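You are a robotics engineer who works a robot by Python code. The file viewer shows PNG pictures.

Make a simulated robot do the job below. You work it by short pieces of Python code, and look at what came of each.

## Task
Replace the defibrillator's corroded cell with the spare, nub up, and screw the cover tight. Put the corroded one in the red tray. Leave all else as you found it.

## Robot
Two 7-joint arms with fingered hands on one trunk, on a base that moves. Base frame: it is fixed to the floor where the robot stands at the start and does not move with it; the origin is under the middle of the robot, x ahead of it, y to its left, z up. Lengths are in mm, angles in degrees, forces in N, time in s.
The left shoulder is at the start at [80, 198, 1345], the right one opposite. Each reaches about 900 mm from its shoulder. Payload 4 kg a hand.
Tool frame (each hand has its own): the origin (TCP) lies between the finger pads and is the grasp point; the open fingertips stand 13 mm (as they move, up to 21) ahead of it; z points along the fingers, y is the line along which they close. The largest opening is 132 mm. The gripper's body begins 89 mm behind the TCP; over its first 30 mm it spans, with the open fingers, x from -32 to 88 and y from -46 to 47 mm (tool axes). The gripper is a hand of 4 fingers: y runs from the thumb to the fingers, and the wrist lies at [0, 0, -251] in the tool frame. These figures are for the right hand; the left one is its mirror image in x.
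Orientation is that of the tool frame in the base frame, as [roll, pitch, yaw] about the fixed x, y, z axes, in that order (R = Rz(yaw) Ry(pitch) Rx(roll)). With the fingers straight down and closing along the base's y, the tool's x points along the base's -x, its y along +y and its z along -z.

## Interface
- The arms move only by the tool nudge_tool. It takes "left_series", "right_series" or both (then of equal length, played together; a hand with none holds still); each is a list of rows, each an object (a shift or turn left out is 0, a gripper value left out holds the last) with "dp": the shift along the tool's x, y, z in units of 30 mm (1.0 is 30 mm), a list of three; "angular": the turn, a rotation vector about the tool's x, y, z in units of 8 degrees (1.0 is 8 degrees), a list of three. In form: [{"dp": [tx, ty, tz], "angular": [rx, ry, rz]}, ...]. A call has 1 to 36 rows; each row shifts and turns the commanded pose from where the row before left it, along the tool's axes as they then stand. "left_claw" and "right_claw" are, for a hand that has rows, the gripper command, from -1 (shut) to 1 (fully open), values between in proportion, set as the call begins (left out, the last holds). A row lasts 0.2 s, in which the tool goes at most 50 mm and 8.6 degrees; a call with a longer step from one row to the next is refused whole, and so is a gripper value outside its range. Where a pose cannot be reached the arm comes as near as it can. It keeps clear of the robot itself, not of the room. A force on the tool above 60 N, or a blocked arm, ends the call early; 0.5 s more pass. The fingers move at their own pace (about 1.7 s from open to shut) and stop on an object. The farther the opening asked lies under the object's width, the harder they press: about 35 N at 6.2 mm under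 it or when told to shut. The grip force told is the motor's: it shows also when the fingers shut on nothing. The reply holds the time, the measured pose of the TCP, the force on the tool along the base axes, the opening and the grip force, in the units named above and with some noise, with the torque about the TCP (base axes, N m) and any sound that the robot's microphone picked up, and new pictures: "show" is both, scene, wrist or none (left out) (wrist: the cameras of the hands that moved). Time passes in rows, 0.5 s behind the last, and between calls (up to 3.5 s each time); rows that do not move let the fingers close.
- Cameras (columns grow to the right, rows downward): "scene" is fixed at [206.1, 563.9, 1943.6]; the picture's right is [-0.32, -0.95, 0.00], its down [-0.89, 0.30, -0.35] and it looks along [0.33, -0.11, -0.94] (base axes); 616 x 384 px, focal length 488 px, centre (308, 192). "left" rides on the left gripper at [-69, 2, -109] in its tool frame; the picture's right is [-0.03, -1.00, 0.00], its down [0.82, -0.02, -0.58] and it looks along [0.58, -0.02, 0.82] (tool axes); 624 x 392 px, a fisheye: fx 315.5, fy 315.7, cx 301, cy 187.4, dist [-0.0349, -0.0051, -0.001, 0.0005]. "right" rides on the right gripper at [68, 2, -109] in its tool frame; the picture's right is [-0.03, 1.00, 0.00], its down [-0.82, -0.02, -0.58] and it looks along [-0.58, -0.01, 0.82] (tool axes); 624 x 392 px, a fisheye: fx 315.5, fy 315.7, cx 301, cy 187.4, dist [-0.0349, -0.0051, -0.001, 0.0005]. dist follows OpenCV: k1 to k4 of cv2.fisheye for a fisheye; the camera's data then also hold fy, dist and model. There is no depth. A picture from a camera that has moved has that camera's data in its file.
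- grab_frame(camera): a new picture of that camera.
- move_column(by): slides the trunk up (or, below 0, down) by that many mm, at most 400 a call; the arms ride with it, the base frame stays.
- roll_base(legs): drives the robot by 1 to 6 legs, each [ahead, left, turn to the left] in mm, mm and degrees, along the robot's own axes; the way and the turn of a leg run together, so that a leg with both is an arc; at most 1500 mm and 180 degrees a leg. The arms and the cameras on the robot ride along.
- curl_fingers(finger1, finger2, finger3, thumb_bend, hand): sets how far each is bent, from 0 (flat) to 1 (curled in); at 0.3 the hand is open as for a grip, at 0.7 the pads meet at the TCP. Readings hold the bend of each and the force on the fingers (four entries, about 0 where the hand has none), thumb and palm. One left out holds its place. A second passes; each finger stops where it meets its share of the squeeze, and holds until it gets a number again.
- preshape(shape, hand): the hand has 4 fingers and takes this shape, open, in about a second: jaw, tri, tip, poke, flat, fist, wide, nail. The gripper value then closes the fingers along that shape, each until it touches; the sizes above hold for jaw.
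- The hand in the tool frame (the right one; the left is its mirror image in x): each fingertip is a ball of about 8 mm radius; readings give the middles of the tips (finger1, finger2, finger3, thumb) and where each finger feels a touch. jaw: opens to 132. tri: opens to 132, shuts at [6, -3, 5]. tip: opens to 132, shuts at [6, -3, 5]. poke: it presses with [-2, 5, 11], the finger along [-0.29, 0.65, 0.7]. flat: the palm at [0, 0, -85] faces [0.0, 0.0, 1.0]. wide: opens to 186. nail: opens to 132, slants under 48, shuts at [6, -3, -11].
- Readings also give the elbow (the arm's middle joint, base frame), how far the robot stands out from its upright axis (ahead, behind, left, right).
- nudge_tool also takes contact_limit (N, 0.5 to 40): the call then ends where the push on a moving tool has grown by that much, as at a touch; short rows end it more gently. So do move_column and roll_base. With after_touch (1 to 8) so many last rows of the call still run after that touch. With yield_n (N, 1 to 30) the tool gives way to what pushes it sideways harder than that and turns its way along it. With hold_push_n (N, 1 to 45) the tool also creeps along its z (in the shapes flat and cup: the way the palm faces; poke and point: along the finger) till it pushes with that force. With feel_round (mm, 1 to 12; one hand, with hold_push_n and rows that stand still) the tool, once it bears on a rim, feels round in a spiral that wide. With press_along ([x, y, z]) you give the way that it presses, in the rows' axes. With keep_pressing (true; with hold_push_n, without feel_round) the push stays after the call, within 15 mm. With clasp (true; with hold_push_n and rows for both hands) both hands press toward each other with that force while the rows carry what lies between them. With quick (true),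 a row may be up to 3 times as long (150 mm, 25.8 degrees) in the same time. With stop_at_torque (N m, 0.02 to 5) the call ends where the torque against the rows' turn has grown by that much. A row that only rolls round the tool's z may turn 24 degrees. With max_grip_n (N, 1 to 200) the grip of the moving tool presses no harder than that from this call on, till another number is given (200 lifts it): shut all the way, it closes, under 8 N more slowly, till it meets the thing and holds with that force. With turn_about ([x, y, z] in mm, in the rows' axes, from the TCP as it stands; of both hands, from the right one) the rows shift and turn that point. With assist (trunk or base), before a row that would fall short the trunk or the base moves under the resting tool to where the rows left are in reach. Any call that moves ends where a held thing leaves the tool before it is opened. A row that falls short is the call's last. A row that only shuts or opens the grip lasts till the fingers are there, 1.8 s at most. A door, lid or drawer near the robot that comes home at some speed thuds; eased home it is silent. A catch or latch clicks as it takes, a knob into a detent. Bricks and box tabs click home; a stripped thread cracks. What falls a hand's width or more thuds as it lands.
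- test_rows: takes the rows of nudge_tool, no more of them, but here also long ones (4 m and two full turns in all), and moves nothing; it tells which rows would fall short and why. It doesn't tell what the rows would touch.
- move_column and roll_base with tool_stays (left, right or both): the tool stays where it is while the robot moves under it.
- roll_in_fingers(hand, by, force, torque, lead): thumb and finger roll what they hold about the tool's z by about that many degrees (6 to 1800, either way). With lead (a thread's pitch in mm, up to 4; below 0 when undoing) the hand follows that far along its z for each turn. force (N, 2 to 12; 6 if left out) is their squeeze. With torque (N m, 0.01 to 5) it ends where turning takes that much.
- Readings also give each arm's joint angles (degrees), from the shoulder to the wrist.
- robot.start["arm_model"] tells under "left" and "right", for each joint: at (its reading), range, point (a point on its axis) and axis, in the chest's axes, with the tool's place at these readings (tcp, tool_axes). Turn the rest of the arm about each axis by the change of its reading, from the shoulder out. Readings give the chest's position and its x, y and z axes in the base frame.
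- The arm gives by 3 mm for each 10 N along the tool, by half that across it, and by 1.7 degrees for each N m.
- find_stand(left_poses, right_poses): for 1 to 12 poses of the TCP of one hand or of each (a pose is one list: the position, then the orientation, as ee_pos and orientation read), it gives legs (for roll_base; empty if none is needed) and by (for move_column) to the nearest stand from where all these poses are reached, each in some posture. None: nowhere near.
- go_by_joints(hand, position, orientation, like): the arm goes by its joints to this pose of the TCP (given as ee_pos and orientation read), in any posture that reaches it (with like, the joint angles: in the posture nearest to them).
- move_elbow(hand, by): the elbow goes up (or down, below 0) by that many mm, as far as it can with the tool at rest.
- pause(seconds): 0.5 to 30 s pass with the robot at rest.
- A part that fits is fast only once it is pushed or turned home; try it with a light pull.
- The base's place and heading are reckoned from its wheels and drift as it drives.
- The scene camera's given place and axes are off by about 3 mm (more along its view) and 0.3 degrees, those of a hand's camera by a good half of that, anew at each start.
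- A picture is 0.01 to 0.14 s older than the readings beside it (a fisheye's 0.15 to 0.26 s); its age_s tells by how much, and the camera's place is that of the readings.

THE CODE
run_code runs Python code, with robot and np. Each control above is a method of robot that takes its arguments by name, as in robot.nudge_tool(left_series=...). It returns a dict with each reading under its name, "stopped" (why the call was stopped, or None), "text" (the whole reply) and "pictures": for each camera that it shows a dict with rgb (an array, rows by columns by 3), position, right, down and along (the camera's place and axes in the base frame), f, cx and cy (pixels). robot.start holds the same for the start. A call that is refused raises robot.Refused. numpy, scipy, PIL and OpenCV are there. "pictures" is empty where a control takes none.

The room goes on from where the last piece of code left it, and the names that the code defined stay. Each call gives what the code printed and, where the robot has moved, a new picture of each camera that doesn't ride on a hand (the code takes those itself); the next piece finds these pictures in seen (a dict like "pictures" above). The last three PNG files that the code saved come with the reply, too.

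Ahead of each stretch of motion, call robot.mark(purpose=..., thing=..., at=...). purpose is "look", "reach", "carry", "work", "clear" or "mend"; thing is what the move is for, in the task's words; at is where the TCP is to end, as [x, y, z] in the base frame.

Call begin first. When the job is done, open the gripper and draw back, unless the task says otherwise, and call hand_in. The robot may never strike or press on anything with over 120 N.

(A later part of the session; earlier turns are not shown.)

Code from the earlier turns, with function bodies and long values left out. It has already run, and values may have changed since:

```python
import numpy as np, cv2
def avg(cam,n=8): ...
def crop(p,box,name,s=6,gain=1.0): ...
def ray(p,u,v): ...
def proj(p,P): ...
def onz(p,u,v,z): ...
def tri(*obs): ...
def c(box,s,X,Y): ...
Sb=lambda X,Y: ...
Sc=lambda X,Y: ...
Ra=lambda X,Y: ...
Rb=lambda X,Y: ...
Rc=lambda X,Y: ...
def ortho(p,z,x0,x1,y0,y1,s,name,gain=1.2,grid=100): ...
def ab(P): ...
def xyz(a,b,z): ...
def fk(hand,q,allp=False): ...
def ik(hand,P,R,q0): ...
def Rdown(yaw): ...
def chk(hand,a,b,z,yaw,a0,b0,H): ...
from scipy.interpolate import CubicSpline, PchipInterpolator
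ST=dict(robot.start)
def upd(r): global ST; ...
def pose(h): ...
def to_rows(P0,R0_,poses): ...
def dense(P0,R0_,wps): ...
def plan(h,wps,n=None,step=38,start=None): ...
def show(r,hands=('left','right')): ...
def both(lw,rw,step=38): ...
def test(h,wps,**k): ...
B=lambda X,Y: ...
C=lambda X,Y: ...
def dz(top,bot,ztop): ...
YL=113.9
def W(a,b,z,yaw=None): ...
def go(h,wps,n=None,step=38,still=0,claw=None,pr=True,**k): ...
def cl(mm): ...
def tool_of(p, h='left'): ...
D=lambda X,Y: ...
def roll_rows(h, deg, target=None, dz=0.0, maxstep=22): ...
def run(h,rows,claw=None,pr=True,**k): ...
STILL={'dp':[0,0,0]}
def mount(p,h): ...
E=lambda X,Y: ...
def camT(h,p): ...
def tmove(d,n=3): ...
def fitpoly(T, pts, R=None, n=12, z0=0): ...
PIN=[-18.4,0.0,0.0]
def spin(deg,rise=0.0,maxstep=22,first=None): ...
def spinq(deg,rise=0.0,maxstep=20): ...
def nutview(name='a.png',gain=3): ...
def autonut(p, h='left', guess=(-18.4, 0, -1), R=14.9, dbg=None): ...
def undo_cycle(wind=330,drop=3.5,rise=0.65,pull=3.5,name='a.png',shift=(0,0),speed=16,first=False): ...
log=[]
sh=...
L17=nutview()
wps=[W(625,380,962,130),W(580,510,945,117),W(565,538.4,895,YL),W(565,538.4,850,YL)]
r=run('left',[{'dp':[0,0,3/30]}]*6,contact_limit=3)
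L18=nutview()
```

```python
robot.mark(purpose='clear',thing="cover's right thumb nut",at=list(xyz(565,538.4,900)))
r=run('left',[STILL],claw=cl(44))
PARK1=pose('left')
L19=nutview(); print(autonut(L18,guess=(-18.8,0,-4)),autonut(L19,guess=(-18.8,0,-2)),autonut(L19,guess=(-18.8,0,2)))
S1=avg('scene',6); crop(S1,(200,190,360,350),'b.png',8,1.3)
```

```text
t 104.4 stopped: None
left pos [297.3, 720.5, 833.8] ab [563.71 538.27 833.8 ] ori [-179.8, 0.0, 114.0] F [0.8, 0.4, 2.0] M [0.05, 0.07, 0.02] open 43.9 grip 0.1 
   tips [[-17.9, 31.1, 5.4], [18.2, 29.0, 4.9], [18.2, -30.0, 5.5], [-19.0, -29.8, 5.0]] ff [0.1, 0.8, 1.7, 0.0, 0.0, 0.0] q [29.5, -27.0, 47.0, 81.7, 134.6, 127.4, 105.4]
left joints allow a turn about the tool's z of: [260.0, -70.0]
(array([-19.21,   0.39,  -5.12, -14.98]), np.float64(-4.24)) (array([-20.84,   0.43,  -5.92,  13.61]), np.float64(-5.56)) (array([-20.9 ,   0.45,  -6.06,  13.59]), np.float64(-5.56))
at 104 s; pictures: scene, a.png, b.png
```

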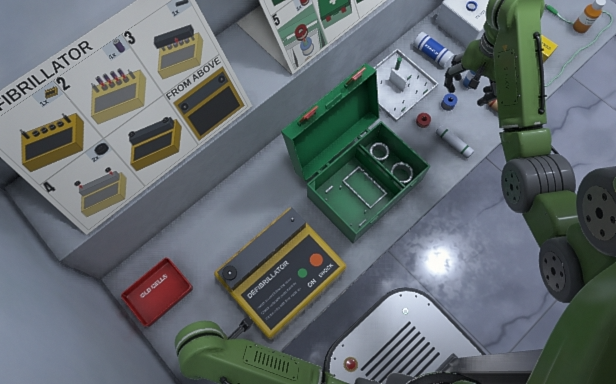

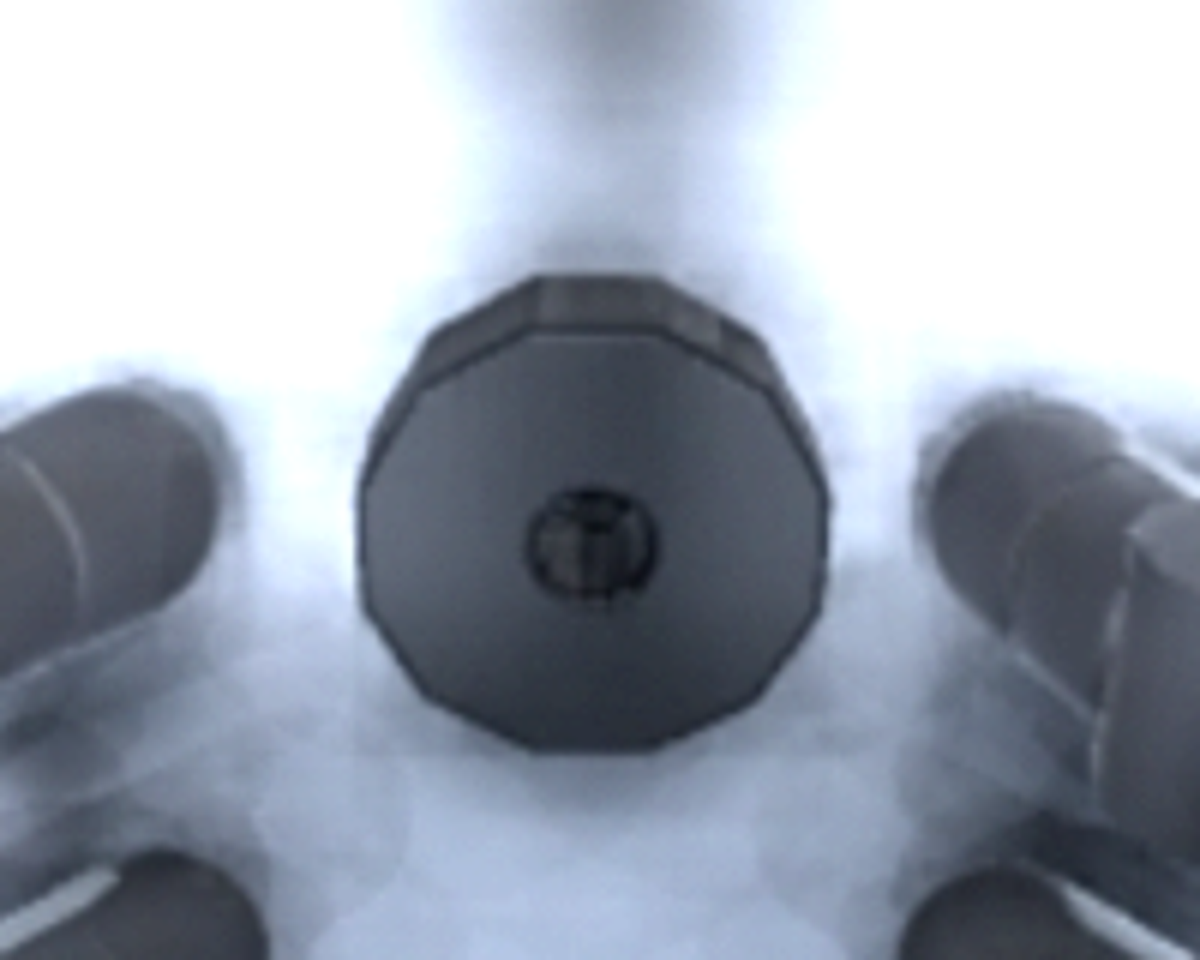

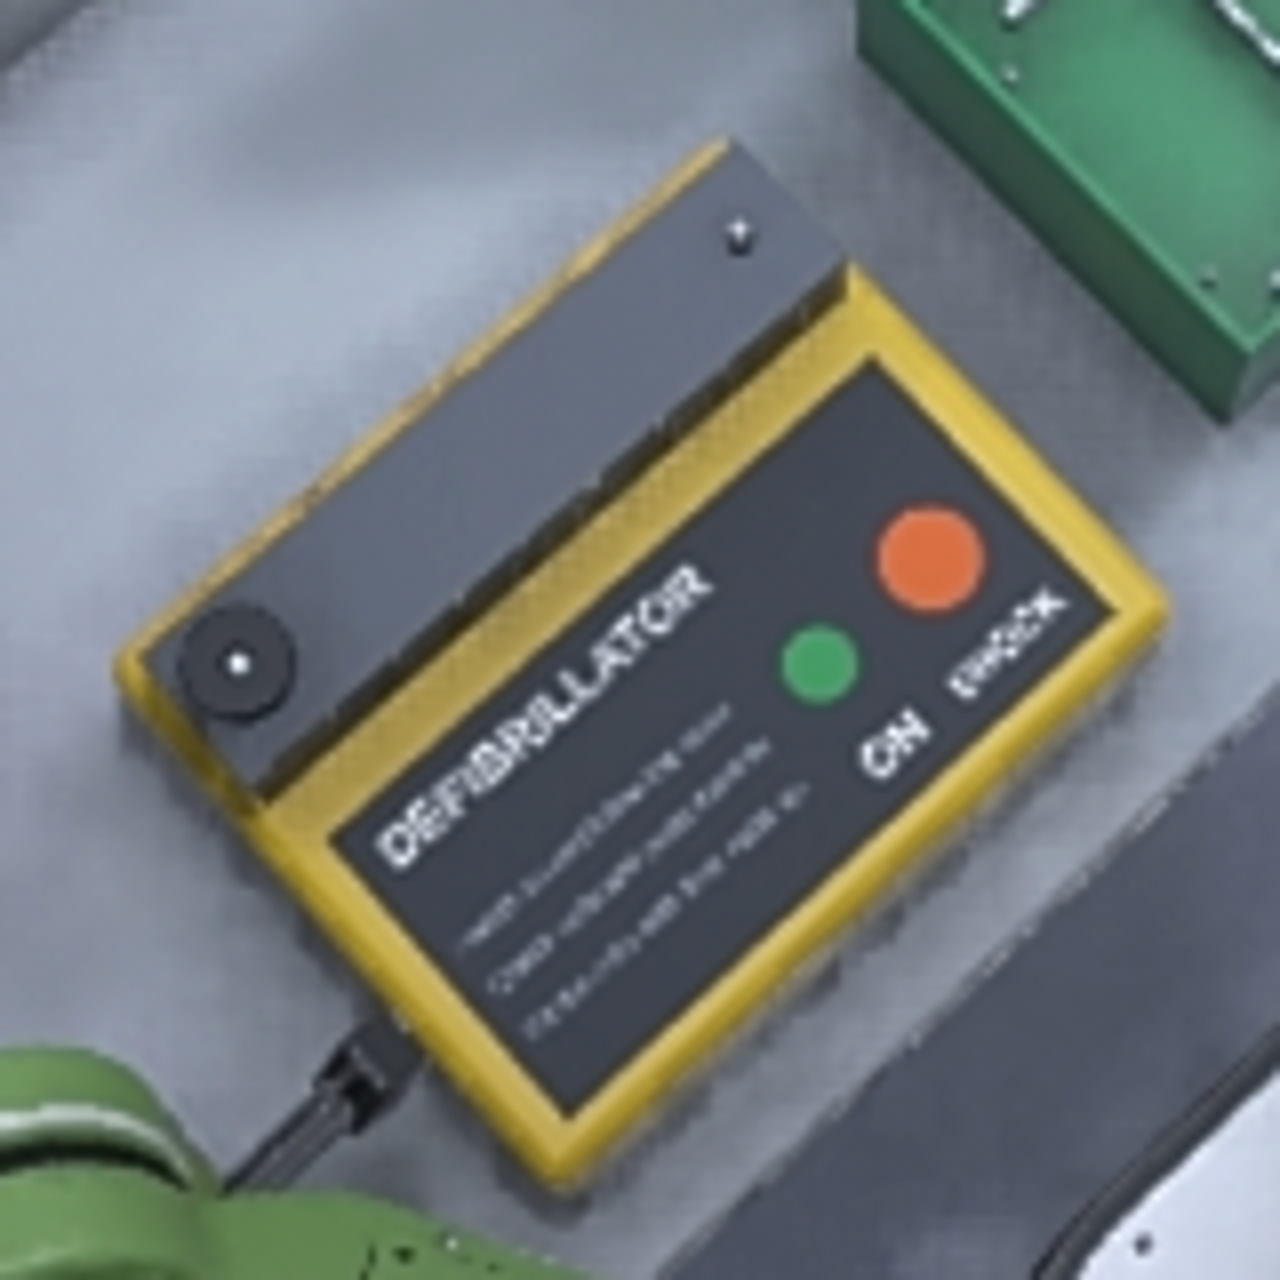

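```python
def yaw_of(h):
    P,R=pose(h); return np.degrees(np.arctan2(R[1,0],R[0,0]))
def plan4(h,wps,step=40,astep=20,n=None,start=None,ease=(True,True)):
    # wps: (a,b,z,yaw) with yaw unwrapped; first entry's yaw is taken near the present one
    P0,R0_=start if start is not None else pose(h); y0=np.degrees(np.arctan2(R0_[1,0],R0_[0,0]))
    y0+=360*np.round((wps[0][3]-y0)/360)
    Q=np.array([[*ab(P0),y0]]+[list(w) for w in wps],float)
    seg=np.maximum(np.maximum(np.linalg.norm(np.diff(Q[:,:3],axis=0),axis=1)/step,abs(np.diff(Q[:,3]))/astep),1e-3)
    s=np.r_[0,np.cumsum(seg)]; f=PchipInterpolator(s,Q)
    u=np.linspace(0,s[-1],400); q=f(u)
    ds=np.maximum(np.linalg.norm(np.diff(q[:,:3],axis=0),axis=1)/step,abs(np.diff(q[:,3]))/astep); S=np.r_[0,np.cumsum(ds)]
    if n is None: n=max(2,int(np.ceil(S[-1]))+(2 if S[-1]>1.5 else 1))
    w=np.ones(n)
    if n>=5:
        if ease[0]: w[0]=.35;w[1]=.75
        if ease[1]: w[-1]=.35;w[-2]=.75
    elif n>=3: w[0]=w[-1]=.6
    qq=f(np.interp(np.cumsum(w)/w.sum()*S[-1],S,u))
    return to_rows(P0,R0_,[(xyz(*x[:3]),Rdown(x[3])) for x in qq])
def isquick(rows): return any(np.linalg.norm(x.get('angular',[0,0,0]))*8>8.55 or np.linalg.norm(x.get('dp',[0,0,0]))*30>49.5 for x in rows)
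def go4(h,wps,claw=None,step=40,astep=20,pre=[],post=[],pr=True,**k):
    rows=pre+plan4(h,wps,step,astep)+post
    t=robot.test_rows(**{h+'_series':rows})['text'].split('\n')[0]
    if 'every row' not in t: print('NOT RUN',len(rows),t); return None
    if isquick(rows): k['quick']=True
    return run(h,rows,claw,pr,**k)
def tcp_for(nut,yaw,off=18.4):
    t=np.radians(yaw-23.9); return np.array(nut[:2])+off*np.array([np.cos(t),np.sin(t)])
NR=np.array([674.7,247.7]); NL=np.array([672.3,421.7])
t=tcp_for(NL,-161)
robot.mark(purpose='reach',thing="cover's left thumb nut",at=list(xyz(*t,936)))
r=go4('left',[(566,537,880,113),(605,495,945,80),(650,450,968,-20),(t[0],t[1],957,-161)])
if r: L20=nutview(); print(autonut(L20,guess=(-18.4,0,21)))
```

```text
t 108.4 stopped: None
left pos [426.2, 651.4, 957.8] ab [653.56 422.87 957.8 ] ori [180.0, -0.1, -161.3] F [0.3, -0.2, 0.4] M [0.02, -0.03, 0.02] open 43.9 grip 0.0 
   tips [[-17.4, 30.2, 4.8], [18.2, 29.8, 5.5], [18.2, -30.0, 5.5], [-19.0, -29.8, 5.0]] ff [0.0, 0.0, 0.0, 0.0, 0.0, 0.0] q [6.6, -35.4, 96.4, 44.2, 131.0, 133.0, -150.6]
left joints allow a turn about the tool's z of: [20.0, -340.0]
(array([-18.69,  -1.52,  22.03,  -0.77]), np.float64(-4.5))
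at 108 s; pictures: scene, a.png
```

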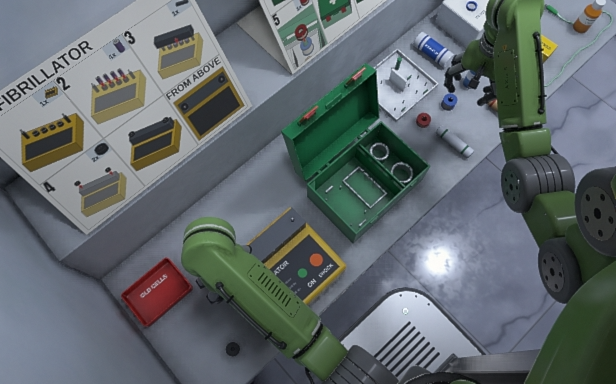

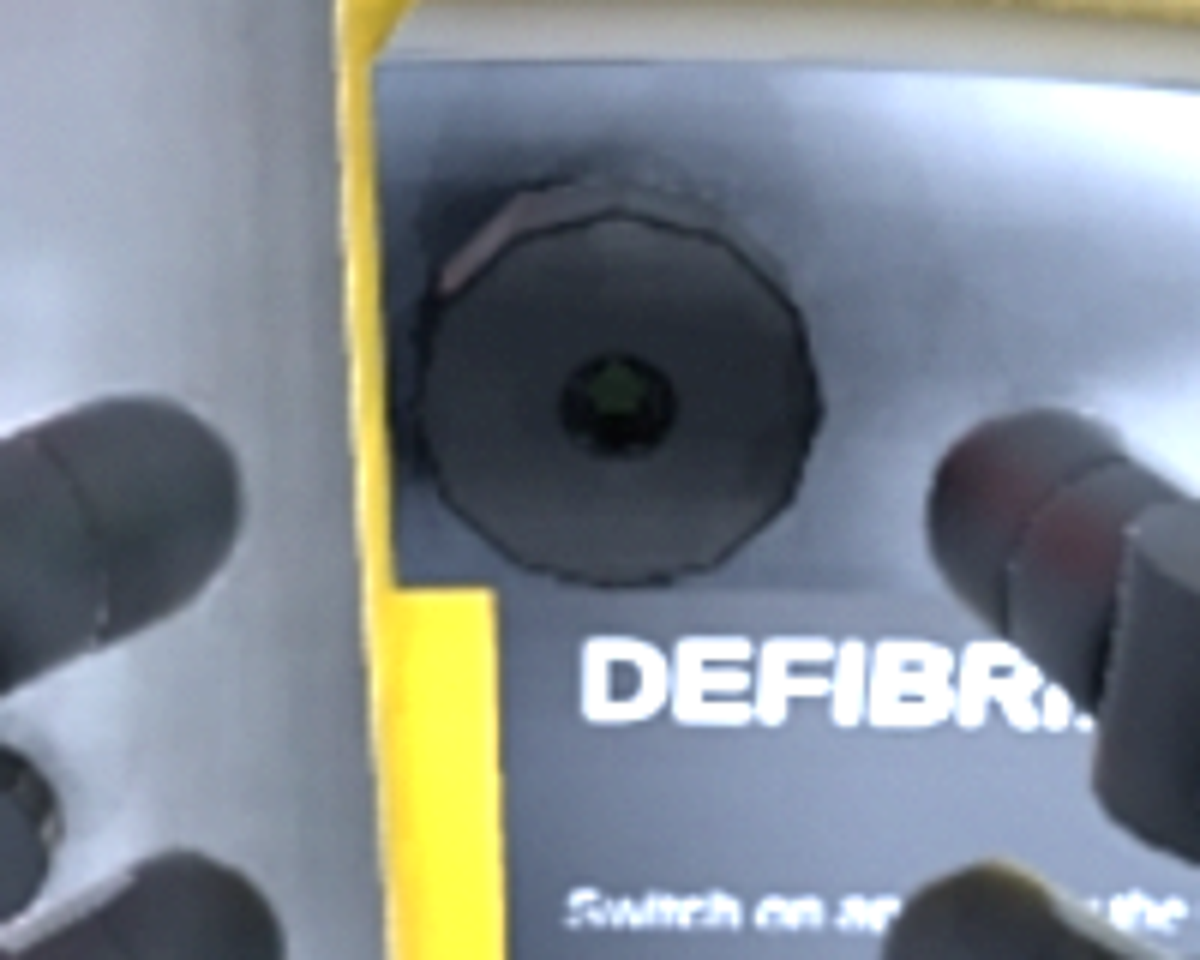

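```python
r=run('left',tmove([-0.3,-1.6,23.0],4),pr=False)
robot.mark(purpose='work',thing="cover's left thumb nut",at=list(xyz(*tcp_for(NL,169),939)))
def undo_cycle(wind=330,drop=0,rise=0.65,pull=0,name='a.png',speed=16,first=False,grip=22):
    if not first:
        r=run('left',[STILL,STILL]+spinq(wind,-drop,22),claw=cl(44),turn_about=PIN,quick=True,pr=False)
        if r['stopped']: show(r,['left']); return r
    p=nutview('b.png'); x,_=autonut(p,guess=(-18.4,0,-2)); print('open:',x,ST['left_ee_pos'],ST['left_joint angles'][-1])
    d=np.clip([x[0]+18.4-0.45*(x[2]+1.5)*0.5,x[1]-0.1,(x[2]+1.5)*0.6],-2,2)*0.75
    r=run('left',[{'dp':[float(v) for v in d/30]},STILL,STILL],claw=-1,max_grip_n=grip,pr=False)
    rows=spinq(-wind,rise,speed)
    if first: rows=[{'angular':[0,0,-3/8]},{'angular':[0,0,-5/8]},{'angular':[0,0,-7/8]}]+spinq(-wind+15,rise,speed)[1:]+[{'dp':[0,0,0],'angular':[0,0,-4/8]}]
    for q in rows[-5:]: q['dp'][2]-=pull/5/30
    r=run('left',[STILL,STILL]+rows+([STILL]*3 if pull else []),turn_about=PIN,quick=True,stop_at_torque=0.8,pr=False)
    p=nutview(name); r['pic']=p; r['nut']=autonut(p)[0]
    print('t',r['t'],r['stopped'],'pos',r['left_ee_pos'],ab(r['left_ee_pos']),r['left_orientation'],'F',r['left_contact_force'],'mean F',r.get('left_mean force'),'ff',r['left_finger forces'],'held',r['nut'],r['left_joint angles'][-1])
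    return r
r=undo_cycle(first=True,grip=25)
```

```text
open: [-20.49   1.75  -4.25  24.94] [426.7, 651.8, 933.9] -148.5
t 116.3 None pos [426.8, 661.3, 934.1] [658.12 431.68 934.1 ] [-179.8, -0.2, 168.3] F [-5.3, -3.5, 1.2] mean F None ff [22.1, 0.0, 0.1, 0.1, 25.2, 0.0] held [-17.44   0.66  -2.81  11.13] 151.1
at 116 s; pictures: scene, b.png, a.png
```

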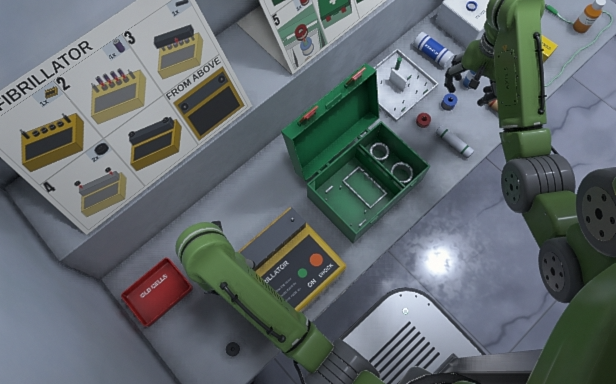

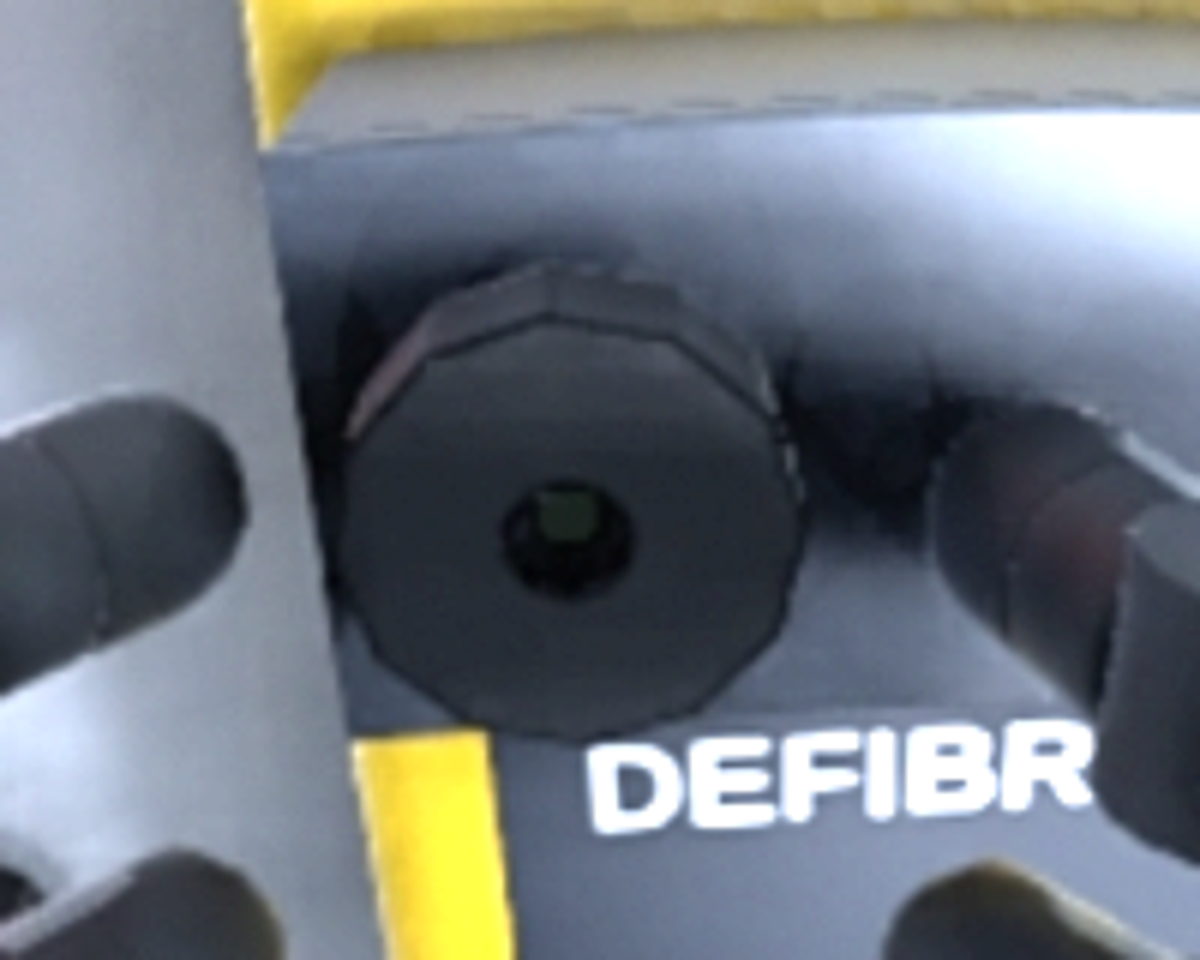

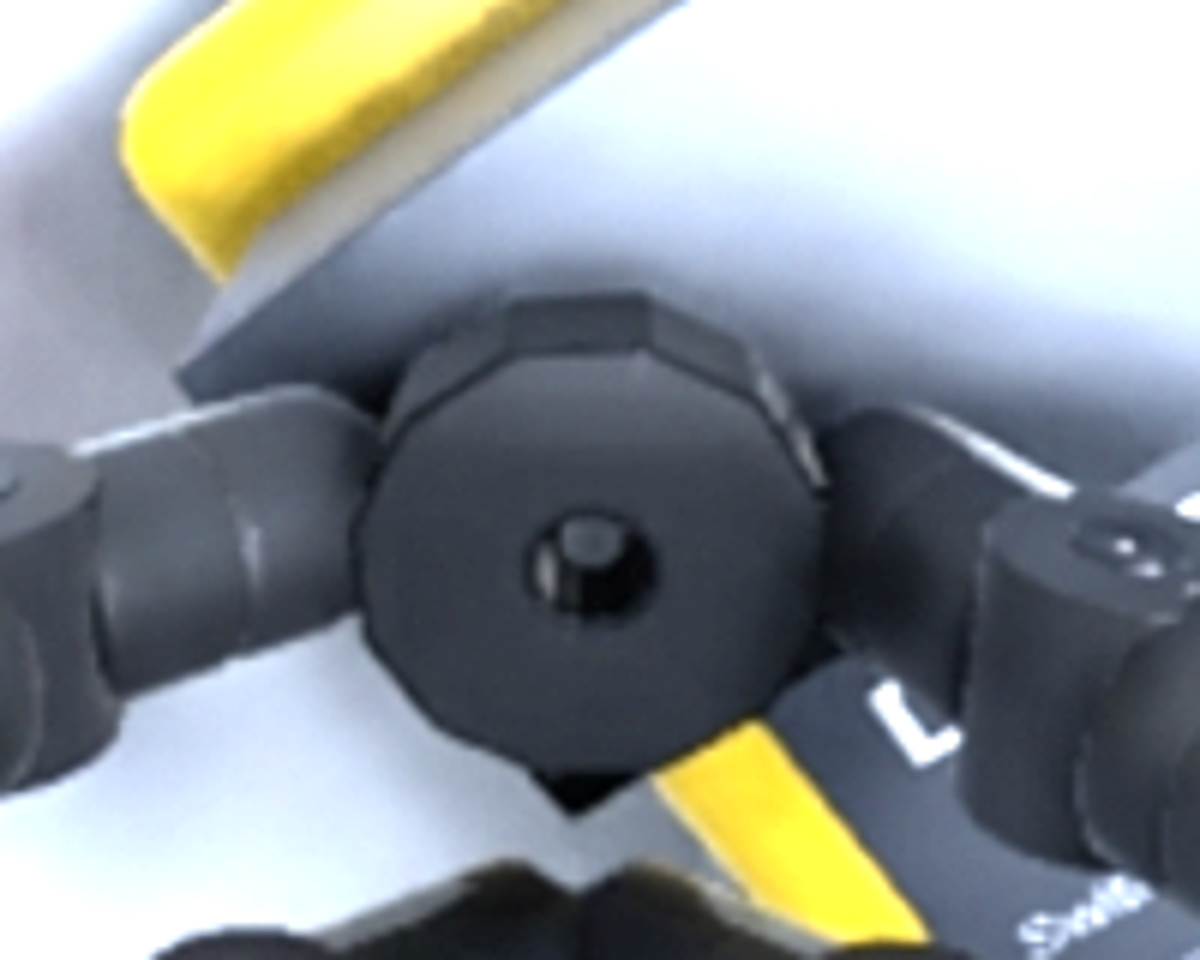

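```python
import time
def nutview(name='a.png',gain=3):
    time.sleep(0.6); robot.grab_frame(camera='left')
    p=avg('left',6); crop(p,(200,40,400,200),name,6,gain); return p
for i in range(2,7):
    r=undo_cycle(drop=3.2 if i>4 else 0,pull=3.5 if i>=4 else 0)
    if r['stopped'] or (i>=4 and r['left_mean force'][2]>-3): break
print('cycles',i)
```

```text
open: [-20.19   0.3   -8.13   2.94] [429.4, 652.4, 933.7] -149.0
t 129.0 None pos [427.9, 662.5, 934.0] [659.62 432.33 934.  ] [-179.8, 0.3, 168.3] F [-2.5, -2.1, 1.2] mean F None ff [20.5, 0.0, 0.0, 0.0, 22.5, 0.0] held [-17.15  -0.91  -3.51  17.92] 151.2
open: [-19.74   1.64  -6.01  19.09] [427.2, 651.7, 936.5] -149.1
t 141.1 None pos [430.7, 662.3, 938.5] [662.09 431.02 938.5 ] [-179.9, 0.2, 168.5] F [5.6, -2.3, -0.3] mean F None ff [20.5, 0.1, 0.0, 0.1, 20.6, 0.1] held [-15.83  -0.72  -1.89  -2.24] 151.4
open: [-19.92   0.14  -4.93  -1.32] [428.2, 653.5, 937.5] -148.3
t 154.2 None pos [429.0, 662.3, 940.3] [660.54 431.7  940.3 ] [-179.7, -0.1, 168.1] F [-0.1, -2.5, -6.2] mean F [0.02, -2.61, -4.74] ff [18.5, 0.0, 0.0, 0.1, 20.9, 0.0] held [-19.34  -0.24  -2.72  13.81] 151.1
open: [-19.52  -0.54  -3.14 -14.39] [428.4, 654.3, 939.1] -151.3
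t 167.5 None pos [427.7, 662.5, 942.2] [659.43 432.41 942.2 ] [179.8, -0.1, 167.6] F [0.5, -0.7, -0.4] mean F [-0.25, -0.28, -0.26] ff [21.0, 0.0, 0.1, 0.0, 21.1, 0.0] held [-17.28  -0.48  -0.25  19.46] 150.6
cycles 5
at 167 s; pictures: scene, b.png, a.png
```

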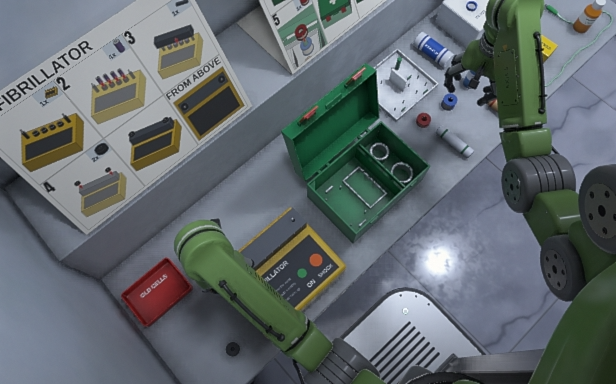

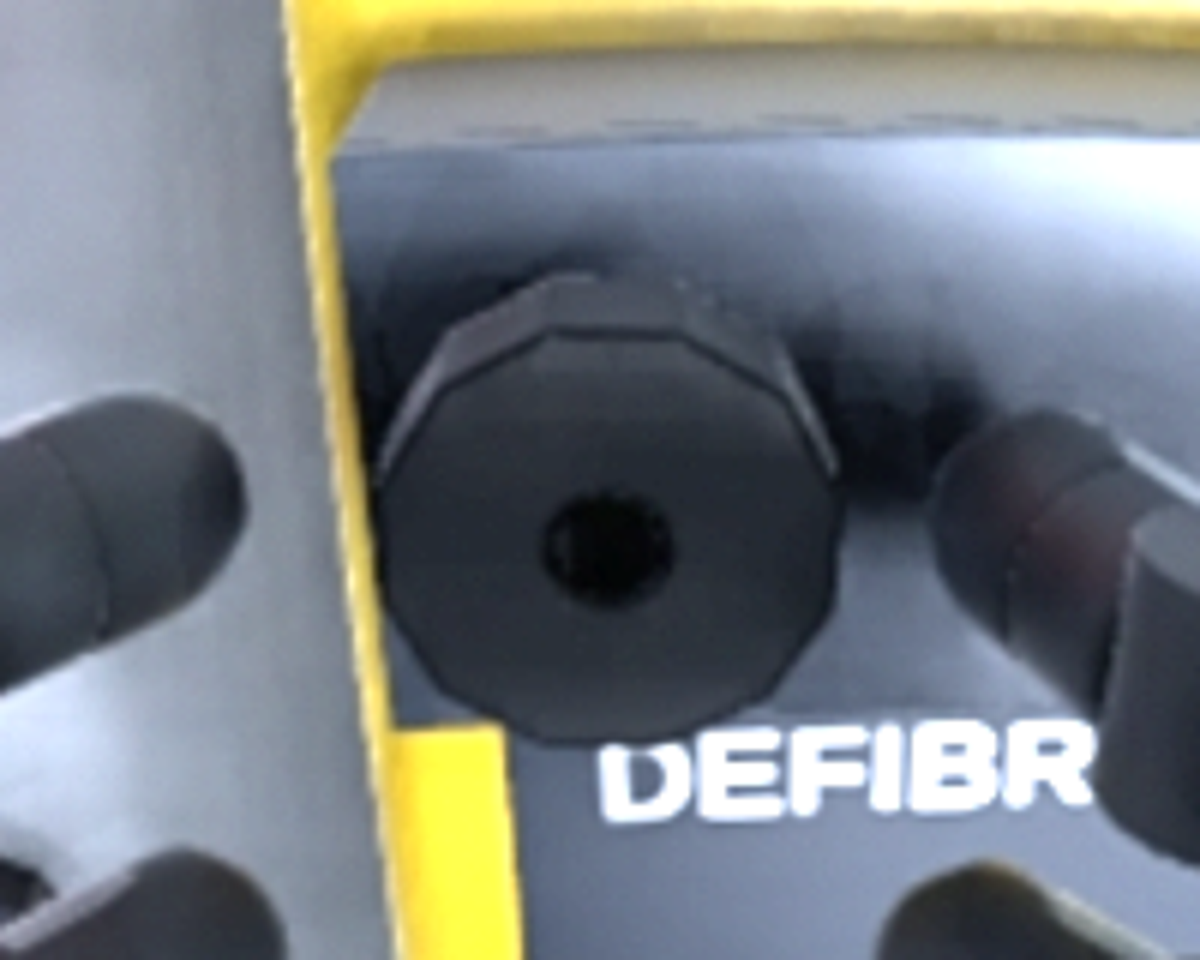

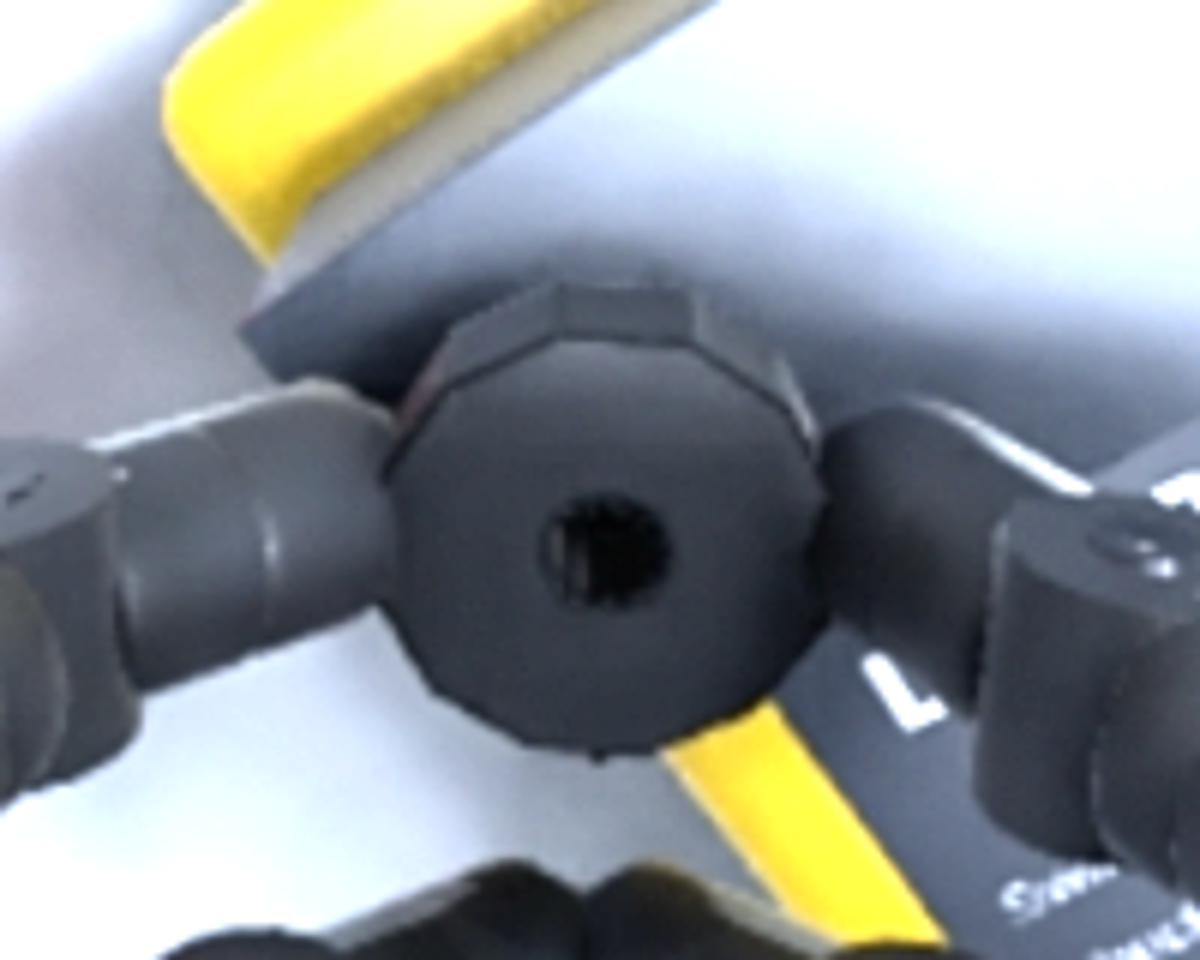

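```python
NL=np.array([674.3,421.4]); POSE_L_OFF=pose('left')
robot.mark(purpose='carry',thing="cover's left thumb nut",at=list(xyz(640,538.4,835)))
r=run('left',[{'dp':[0,0,-x/30]} for x in(2,4,5,5)],contact_limit=7,pr=False); print(r['stopped'],r['left_ee_pos'])
if not r['stopped']:
    r=go4('left',[(645,500,955,140),(640,536,905,118),(640,538.4,850,YL)],step=30,astep=8.2)
    r=run('left',[{'dp':[0,0,3/30]}]*4+[{'dp':[0,0,2/30]}]*3,contact_limit=3.5); print(r.get('left_touch'))
    L21=nutview(); crop(L21,(0,0,624,392),'b.png',2,1.3)
```

```text
None [426.2, 663.8, 961.1]
t 171.3 stopped: None
left pos [371.2, 751.8, 849.3] ab [643.96 536.95 849.3 ] ori [-179.9, 0.2, 114.6] F [-0.4, 0.5, -0.4] M [0.03, -0.01, -0.02] open 17.0 grip 21.4 
   tips [[-18.3, 18.4, 5.2], [17.7, 4.5, 3.9], [17.6, -5.0, 4.0], [-17.5, -19.9, 5.1]] ff [21.2, 0.0, 0.0, 0.0, 21.1, 0.1] q [23.7, -10.4, 41.1, 71.8, 134.0, 128.7, 111.0]
left joints allow a turn about the tool's z of: [300.0, -60.0]
t 173.2 stopped: stopped in row 7 (left hand): the force on the tool changed by as much as was asked; the commanded pose now lies on the row's line, as far along as the tool got
left pos [370.8, 749.2, 835.4] ab [642.54 534.73 835.4 ] ori [179.9, 0.6, 114.1] F [-0.2, 0.6, 2.0] M [-0.06, 0.01, -0.03] open 17.1 grip 22.3 
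   tips [[-18.3, 18.4, 5.2], [17.7, 4.5, 3.9], [17.6, -5.0, 4.0], [-17.9, -19.6, 3.9]] ff [22.1, 0.0, 0.0, 0.0, 22.3, 0.0] q [23.8, -10.1, 38.9, 72.0, 136.3, 125.8, 112.4]
left joints allow a turn about the tool's z of: [290.0, -60.0] | stopped in row 7 (left hand): the force on the tool changed by as much as was asked; the commanded pose now lies on the row's line, as far along as the tool got
[[-17.8, 13.9, 3.9], None, None, [-18.7, -15.5, 3.8]]
at 173 s; pictures: scene, a.png, b.png
```

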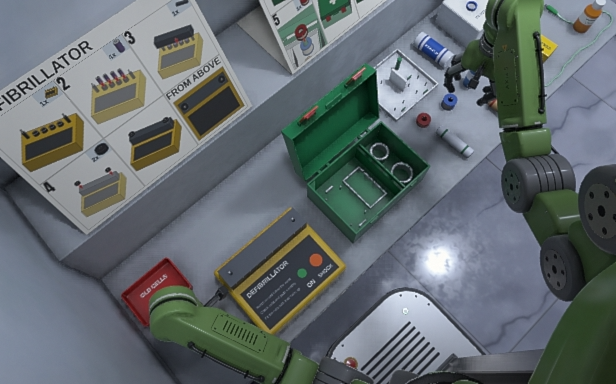

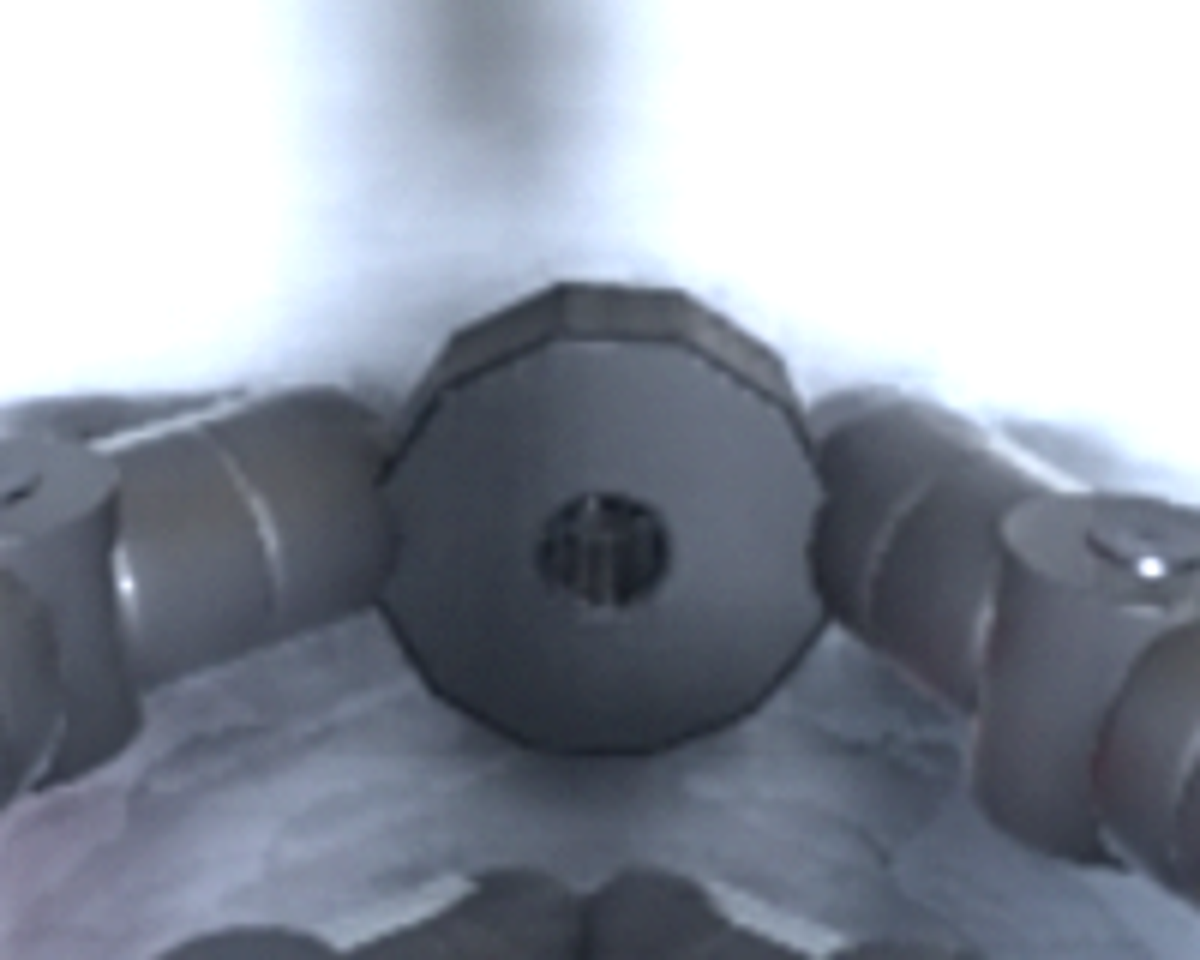

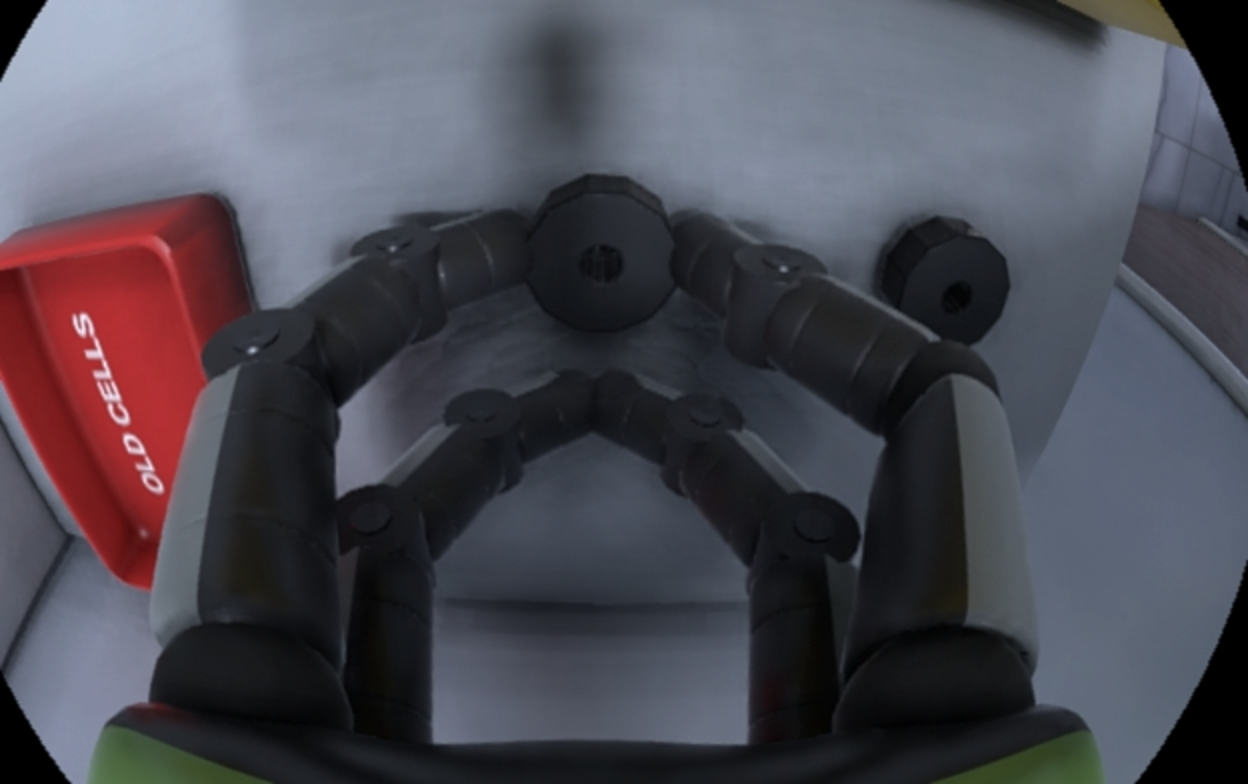

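```python
robot.mark(purpose='clear',thing="cover's left thumb nut",at=list(xyz(641,530,890)))
r=run('left',[STILL],claw=cl(44),pr=False); PARK2=pose('left'); print(ab(PARK2[0]))
L22=nutview(); print(autonut(L22,guess=(-18.4,0,-2)))
CC=np.array([674.5,334.5]); YL=114.0
robot.mark(purpose='reach',thing="cover",at=list(xyz(*CC,912)))
r=go4('left',[(642,533,885,YL),(655,495,945,YL),(672,400,958,YL),(*CC,950,YL)],claw=cl(64),step=38)
L23=nutview(); crop(L23,(0,0,624,392),'a.png',2,1.5)
```

```text
[642.23 534.54 835.  ]
(array([-18.53,  -0.53,  -3.42,  17.78]), np.float64(-5.28))
t 177.1 stopped: None
left pos [478.6, 581.5, 949.7] ab [673.15 337.74 949.7 ] ori [180.0, -0.3, 114.3] F [0.3, -0.3, -0.2] M [0.01, 0.01, -0.02] open 63.6 grip 0.1 
   tips [[-18.5, 40.3, 4.8], [18.4, 39.8, 4.7], [18.3, -40.1, 4.7], [-17.5, -39.6, 4.5]] ff [0.0, 0.1, 0.0, 0.1, 0.0, 0.0] q [-6.4, -12.4, 54.5, 75.5, 107.2, 162.0, 114.2]
left joints allow a turn about the tool's z of: [310.0, -60.0]
at 177 s; pictures: scene, a.png
```

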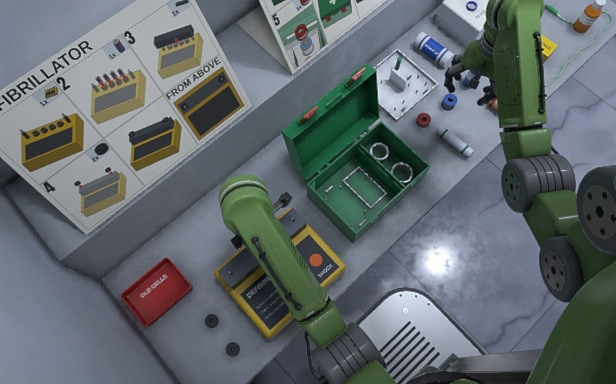

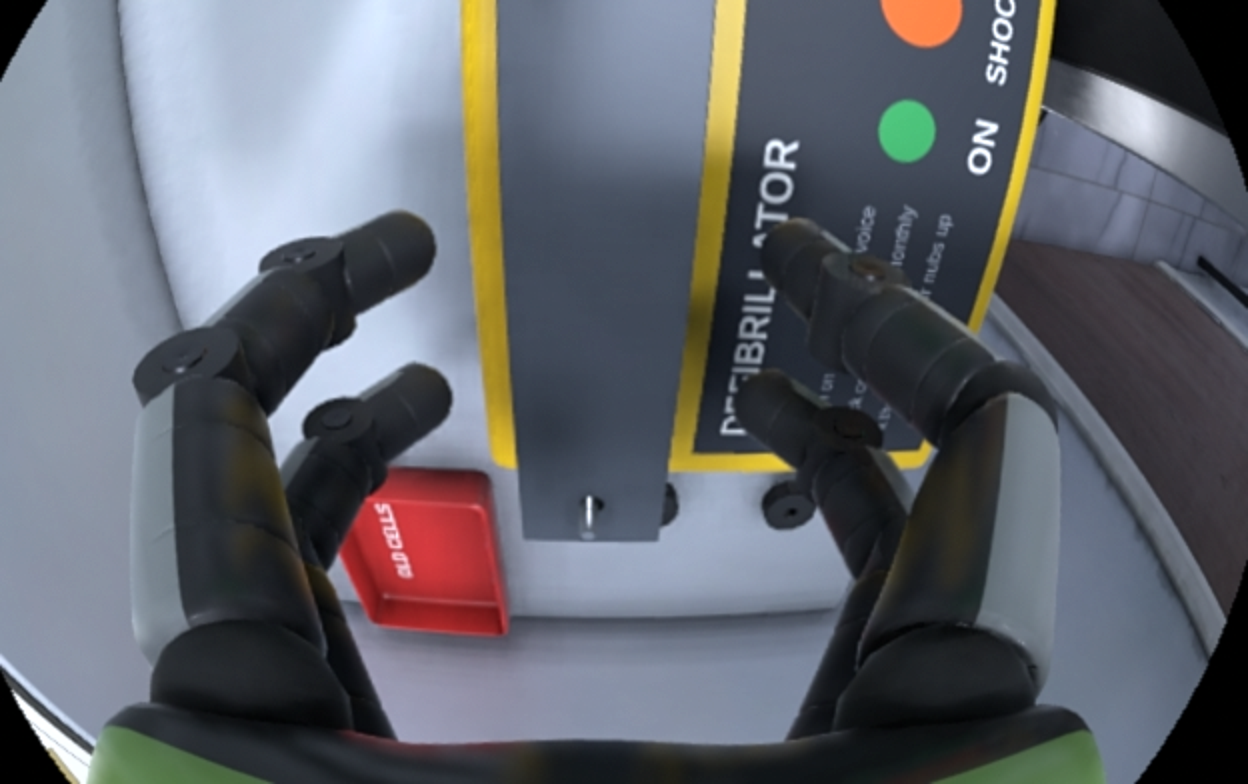

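```python
from scipy.ndimage import map_coordinates, gaussian_filter1d
def projv(p,P):
    d=P-p['position']; x,y,z=d@p['right'],d@p['down'],d@p['along']
    if p.get('model')=='fisheye':
        r=np.hypot(x,y)+1e-9; t=np.arctan2(r,z); k=p['dist']; td=t*(1+k[0]*t**2+k[1]*t**4+k[2]*t**6+k[3]*t**8)
        return p['cx']+p['f']*td*x/r,p['cy']+p['fy']*td*y/r
    return p['cx']+p['f']*x/z,p['cy']+p['f']*y/z
def edge_y(T,z,xs,y0,w=5):
    out=[]
    for x in xs:
        ys=np.arange(y0-w,y0+w,.1); acc=0
        for dx in(-1,0,1):
            u,v=projv(T,np.c_[np.full_like(ys,x+dx),ys,np.full_like(ys,z)])
            acc=acc+np.array([map_coordinates(T['rgb'][:,:,k].astype(float),[v-.5,u-.5],order=3) for k in range(3)])
        g=np.linalg.norm(gaussian_filter1d(acc,4,axis=1,order=1),axis=0); out.append(ys[g.argmax()])
    return np.array(out)
def cover_edges(p,z,xs=(-55,-40,-25,-10,5,20,35,50,65,80,95),h='left',yc=0):
    T=camT(h,p); xs=np.array(xs,float); e1=edge_y(T,z,xs,yc+23); e2=edge_y(T,z,xs,yc-23)
    m=np.polyfit(xs,(e1+e2)/2,1); print(' e+',e1,'\n e-',e2,'\n width',(e1-e2).round(1),' mid y %.2f yaw %.2f'%(m[1],np.degrees(m[0]))); return m
cover_edges(L23,29)
T=camT('left',L23); print('end',onz(T,524/2,540/2,29),onz(T,659/2,542/2,29),'hole',onz(T,591/2,505/2,29))
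crop(L23,(255,230,345,285),'a.png',14,2)
```

```text
e+ [23.1 23.1 23.2 23.1 23.3 23.3 23.2 23.2 23.3 23.5 23.8] 
 e- [-23.4 -23.3 -23.1 -23.  -23.  -22.9 -22.5 -22.4 -22.6 -27.3 -22.4] 
 width [46.5 46.4 46.3 46.1 46.3 46.2 45.7 45.6 45.9 50.8 46.2]  mid y 0.02 yaw -0.04
end [98.1  23.48 29.  ] [ 97.87 -22.64  29.  ] hole [79.4   0.78 29.  ]
at 177 s; pictures: a.png
```

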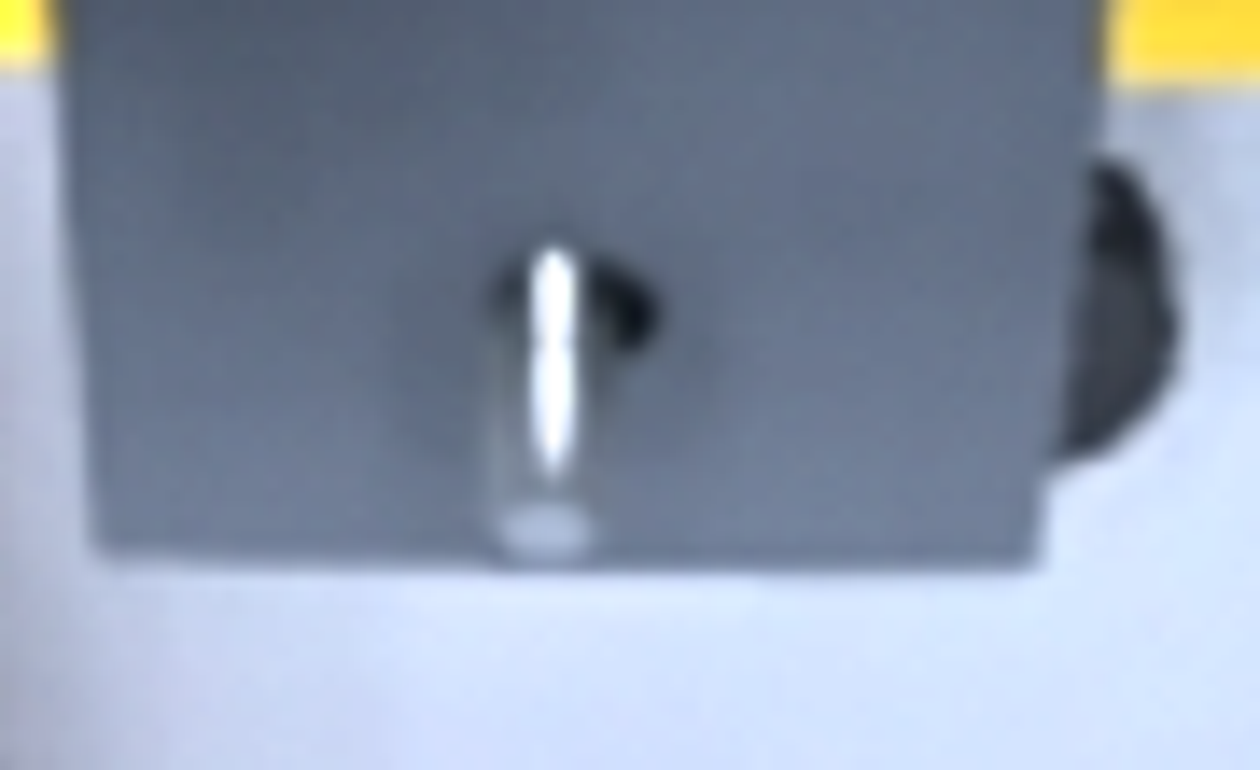

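```python
r=run('left',tmove([-5,0.2,38],4),pr=False)
r=run('left',[STILL]*3,claw=-1,max_grip_n=24); print(r.get('left_touch'),r.get('left_mean force'))
COVER_SEAT=pose('left')
L24=nutview(); crop(L24,(0,0,624,392),'a.png',2,1.5); cover_edges(L24,-8,xs=(-55,-45,0,40,50,65,80,95)); crop(L24,(255,270,345,325),'b.png',14,2)
```

```text
t 180.2 stopped: None
left pos [482.5, 575.8, 909.5] ab [674.41 330.95 909.5 ] ori [-180.0, -0.1, 114.1] F [0.0, 0.2, 0.1] M [0.0, -0.01, -0.02] open 40.4 grip 24.5 
   tips [[-18.1, 27.7, 4.7], [18.4, 27.9, 4.6], [18.3, -27.1, 5.1], [-18.8, -27.1, 4.8]] ff [21.8, 21.2, 20.0, 0.1, 23.4, 0.1] q [-7.3, -7.0, 39.2, 82.6, 115.5, 152.9, 123.2]
left joints allow a turn about the tool's z of: [320.0, -50.0]
[[-17.7, 24.8, 4.4], [18.3, 24.8, 5.9], [18.7, -22.6, 5.2], [-17.6, -22.0, 5.8]] [-0.12, -0.15, 0.22]
 e+ [25.6 25.6 25.3 25.1 25.  25.  25.1 24.9] 
 e- [-23.  -23.  -23.  -23.  -22.9 -23.4 -23.  -22.9] 
 width [48.6 48.6 48.3 48.1 47.9 48.4 48.1 47.8]  mid y 1.16 yaw -0.14
at 180 s; pictures: scene, a.png, b.png
```

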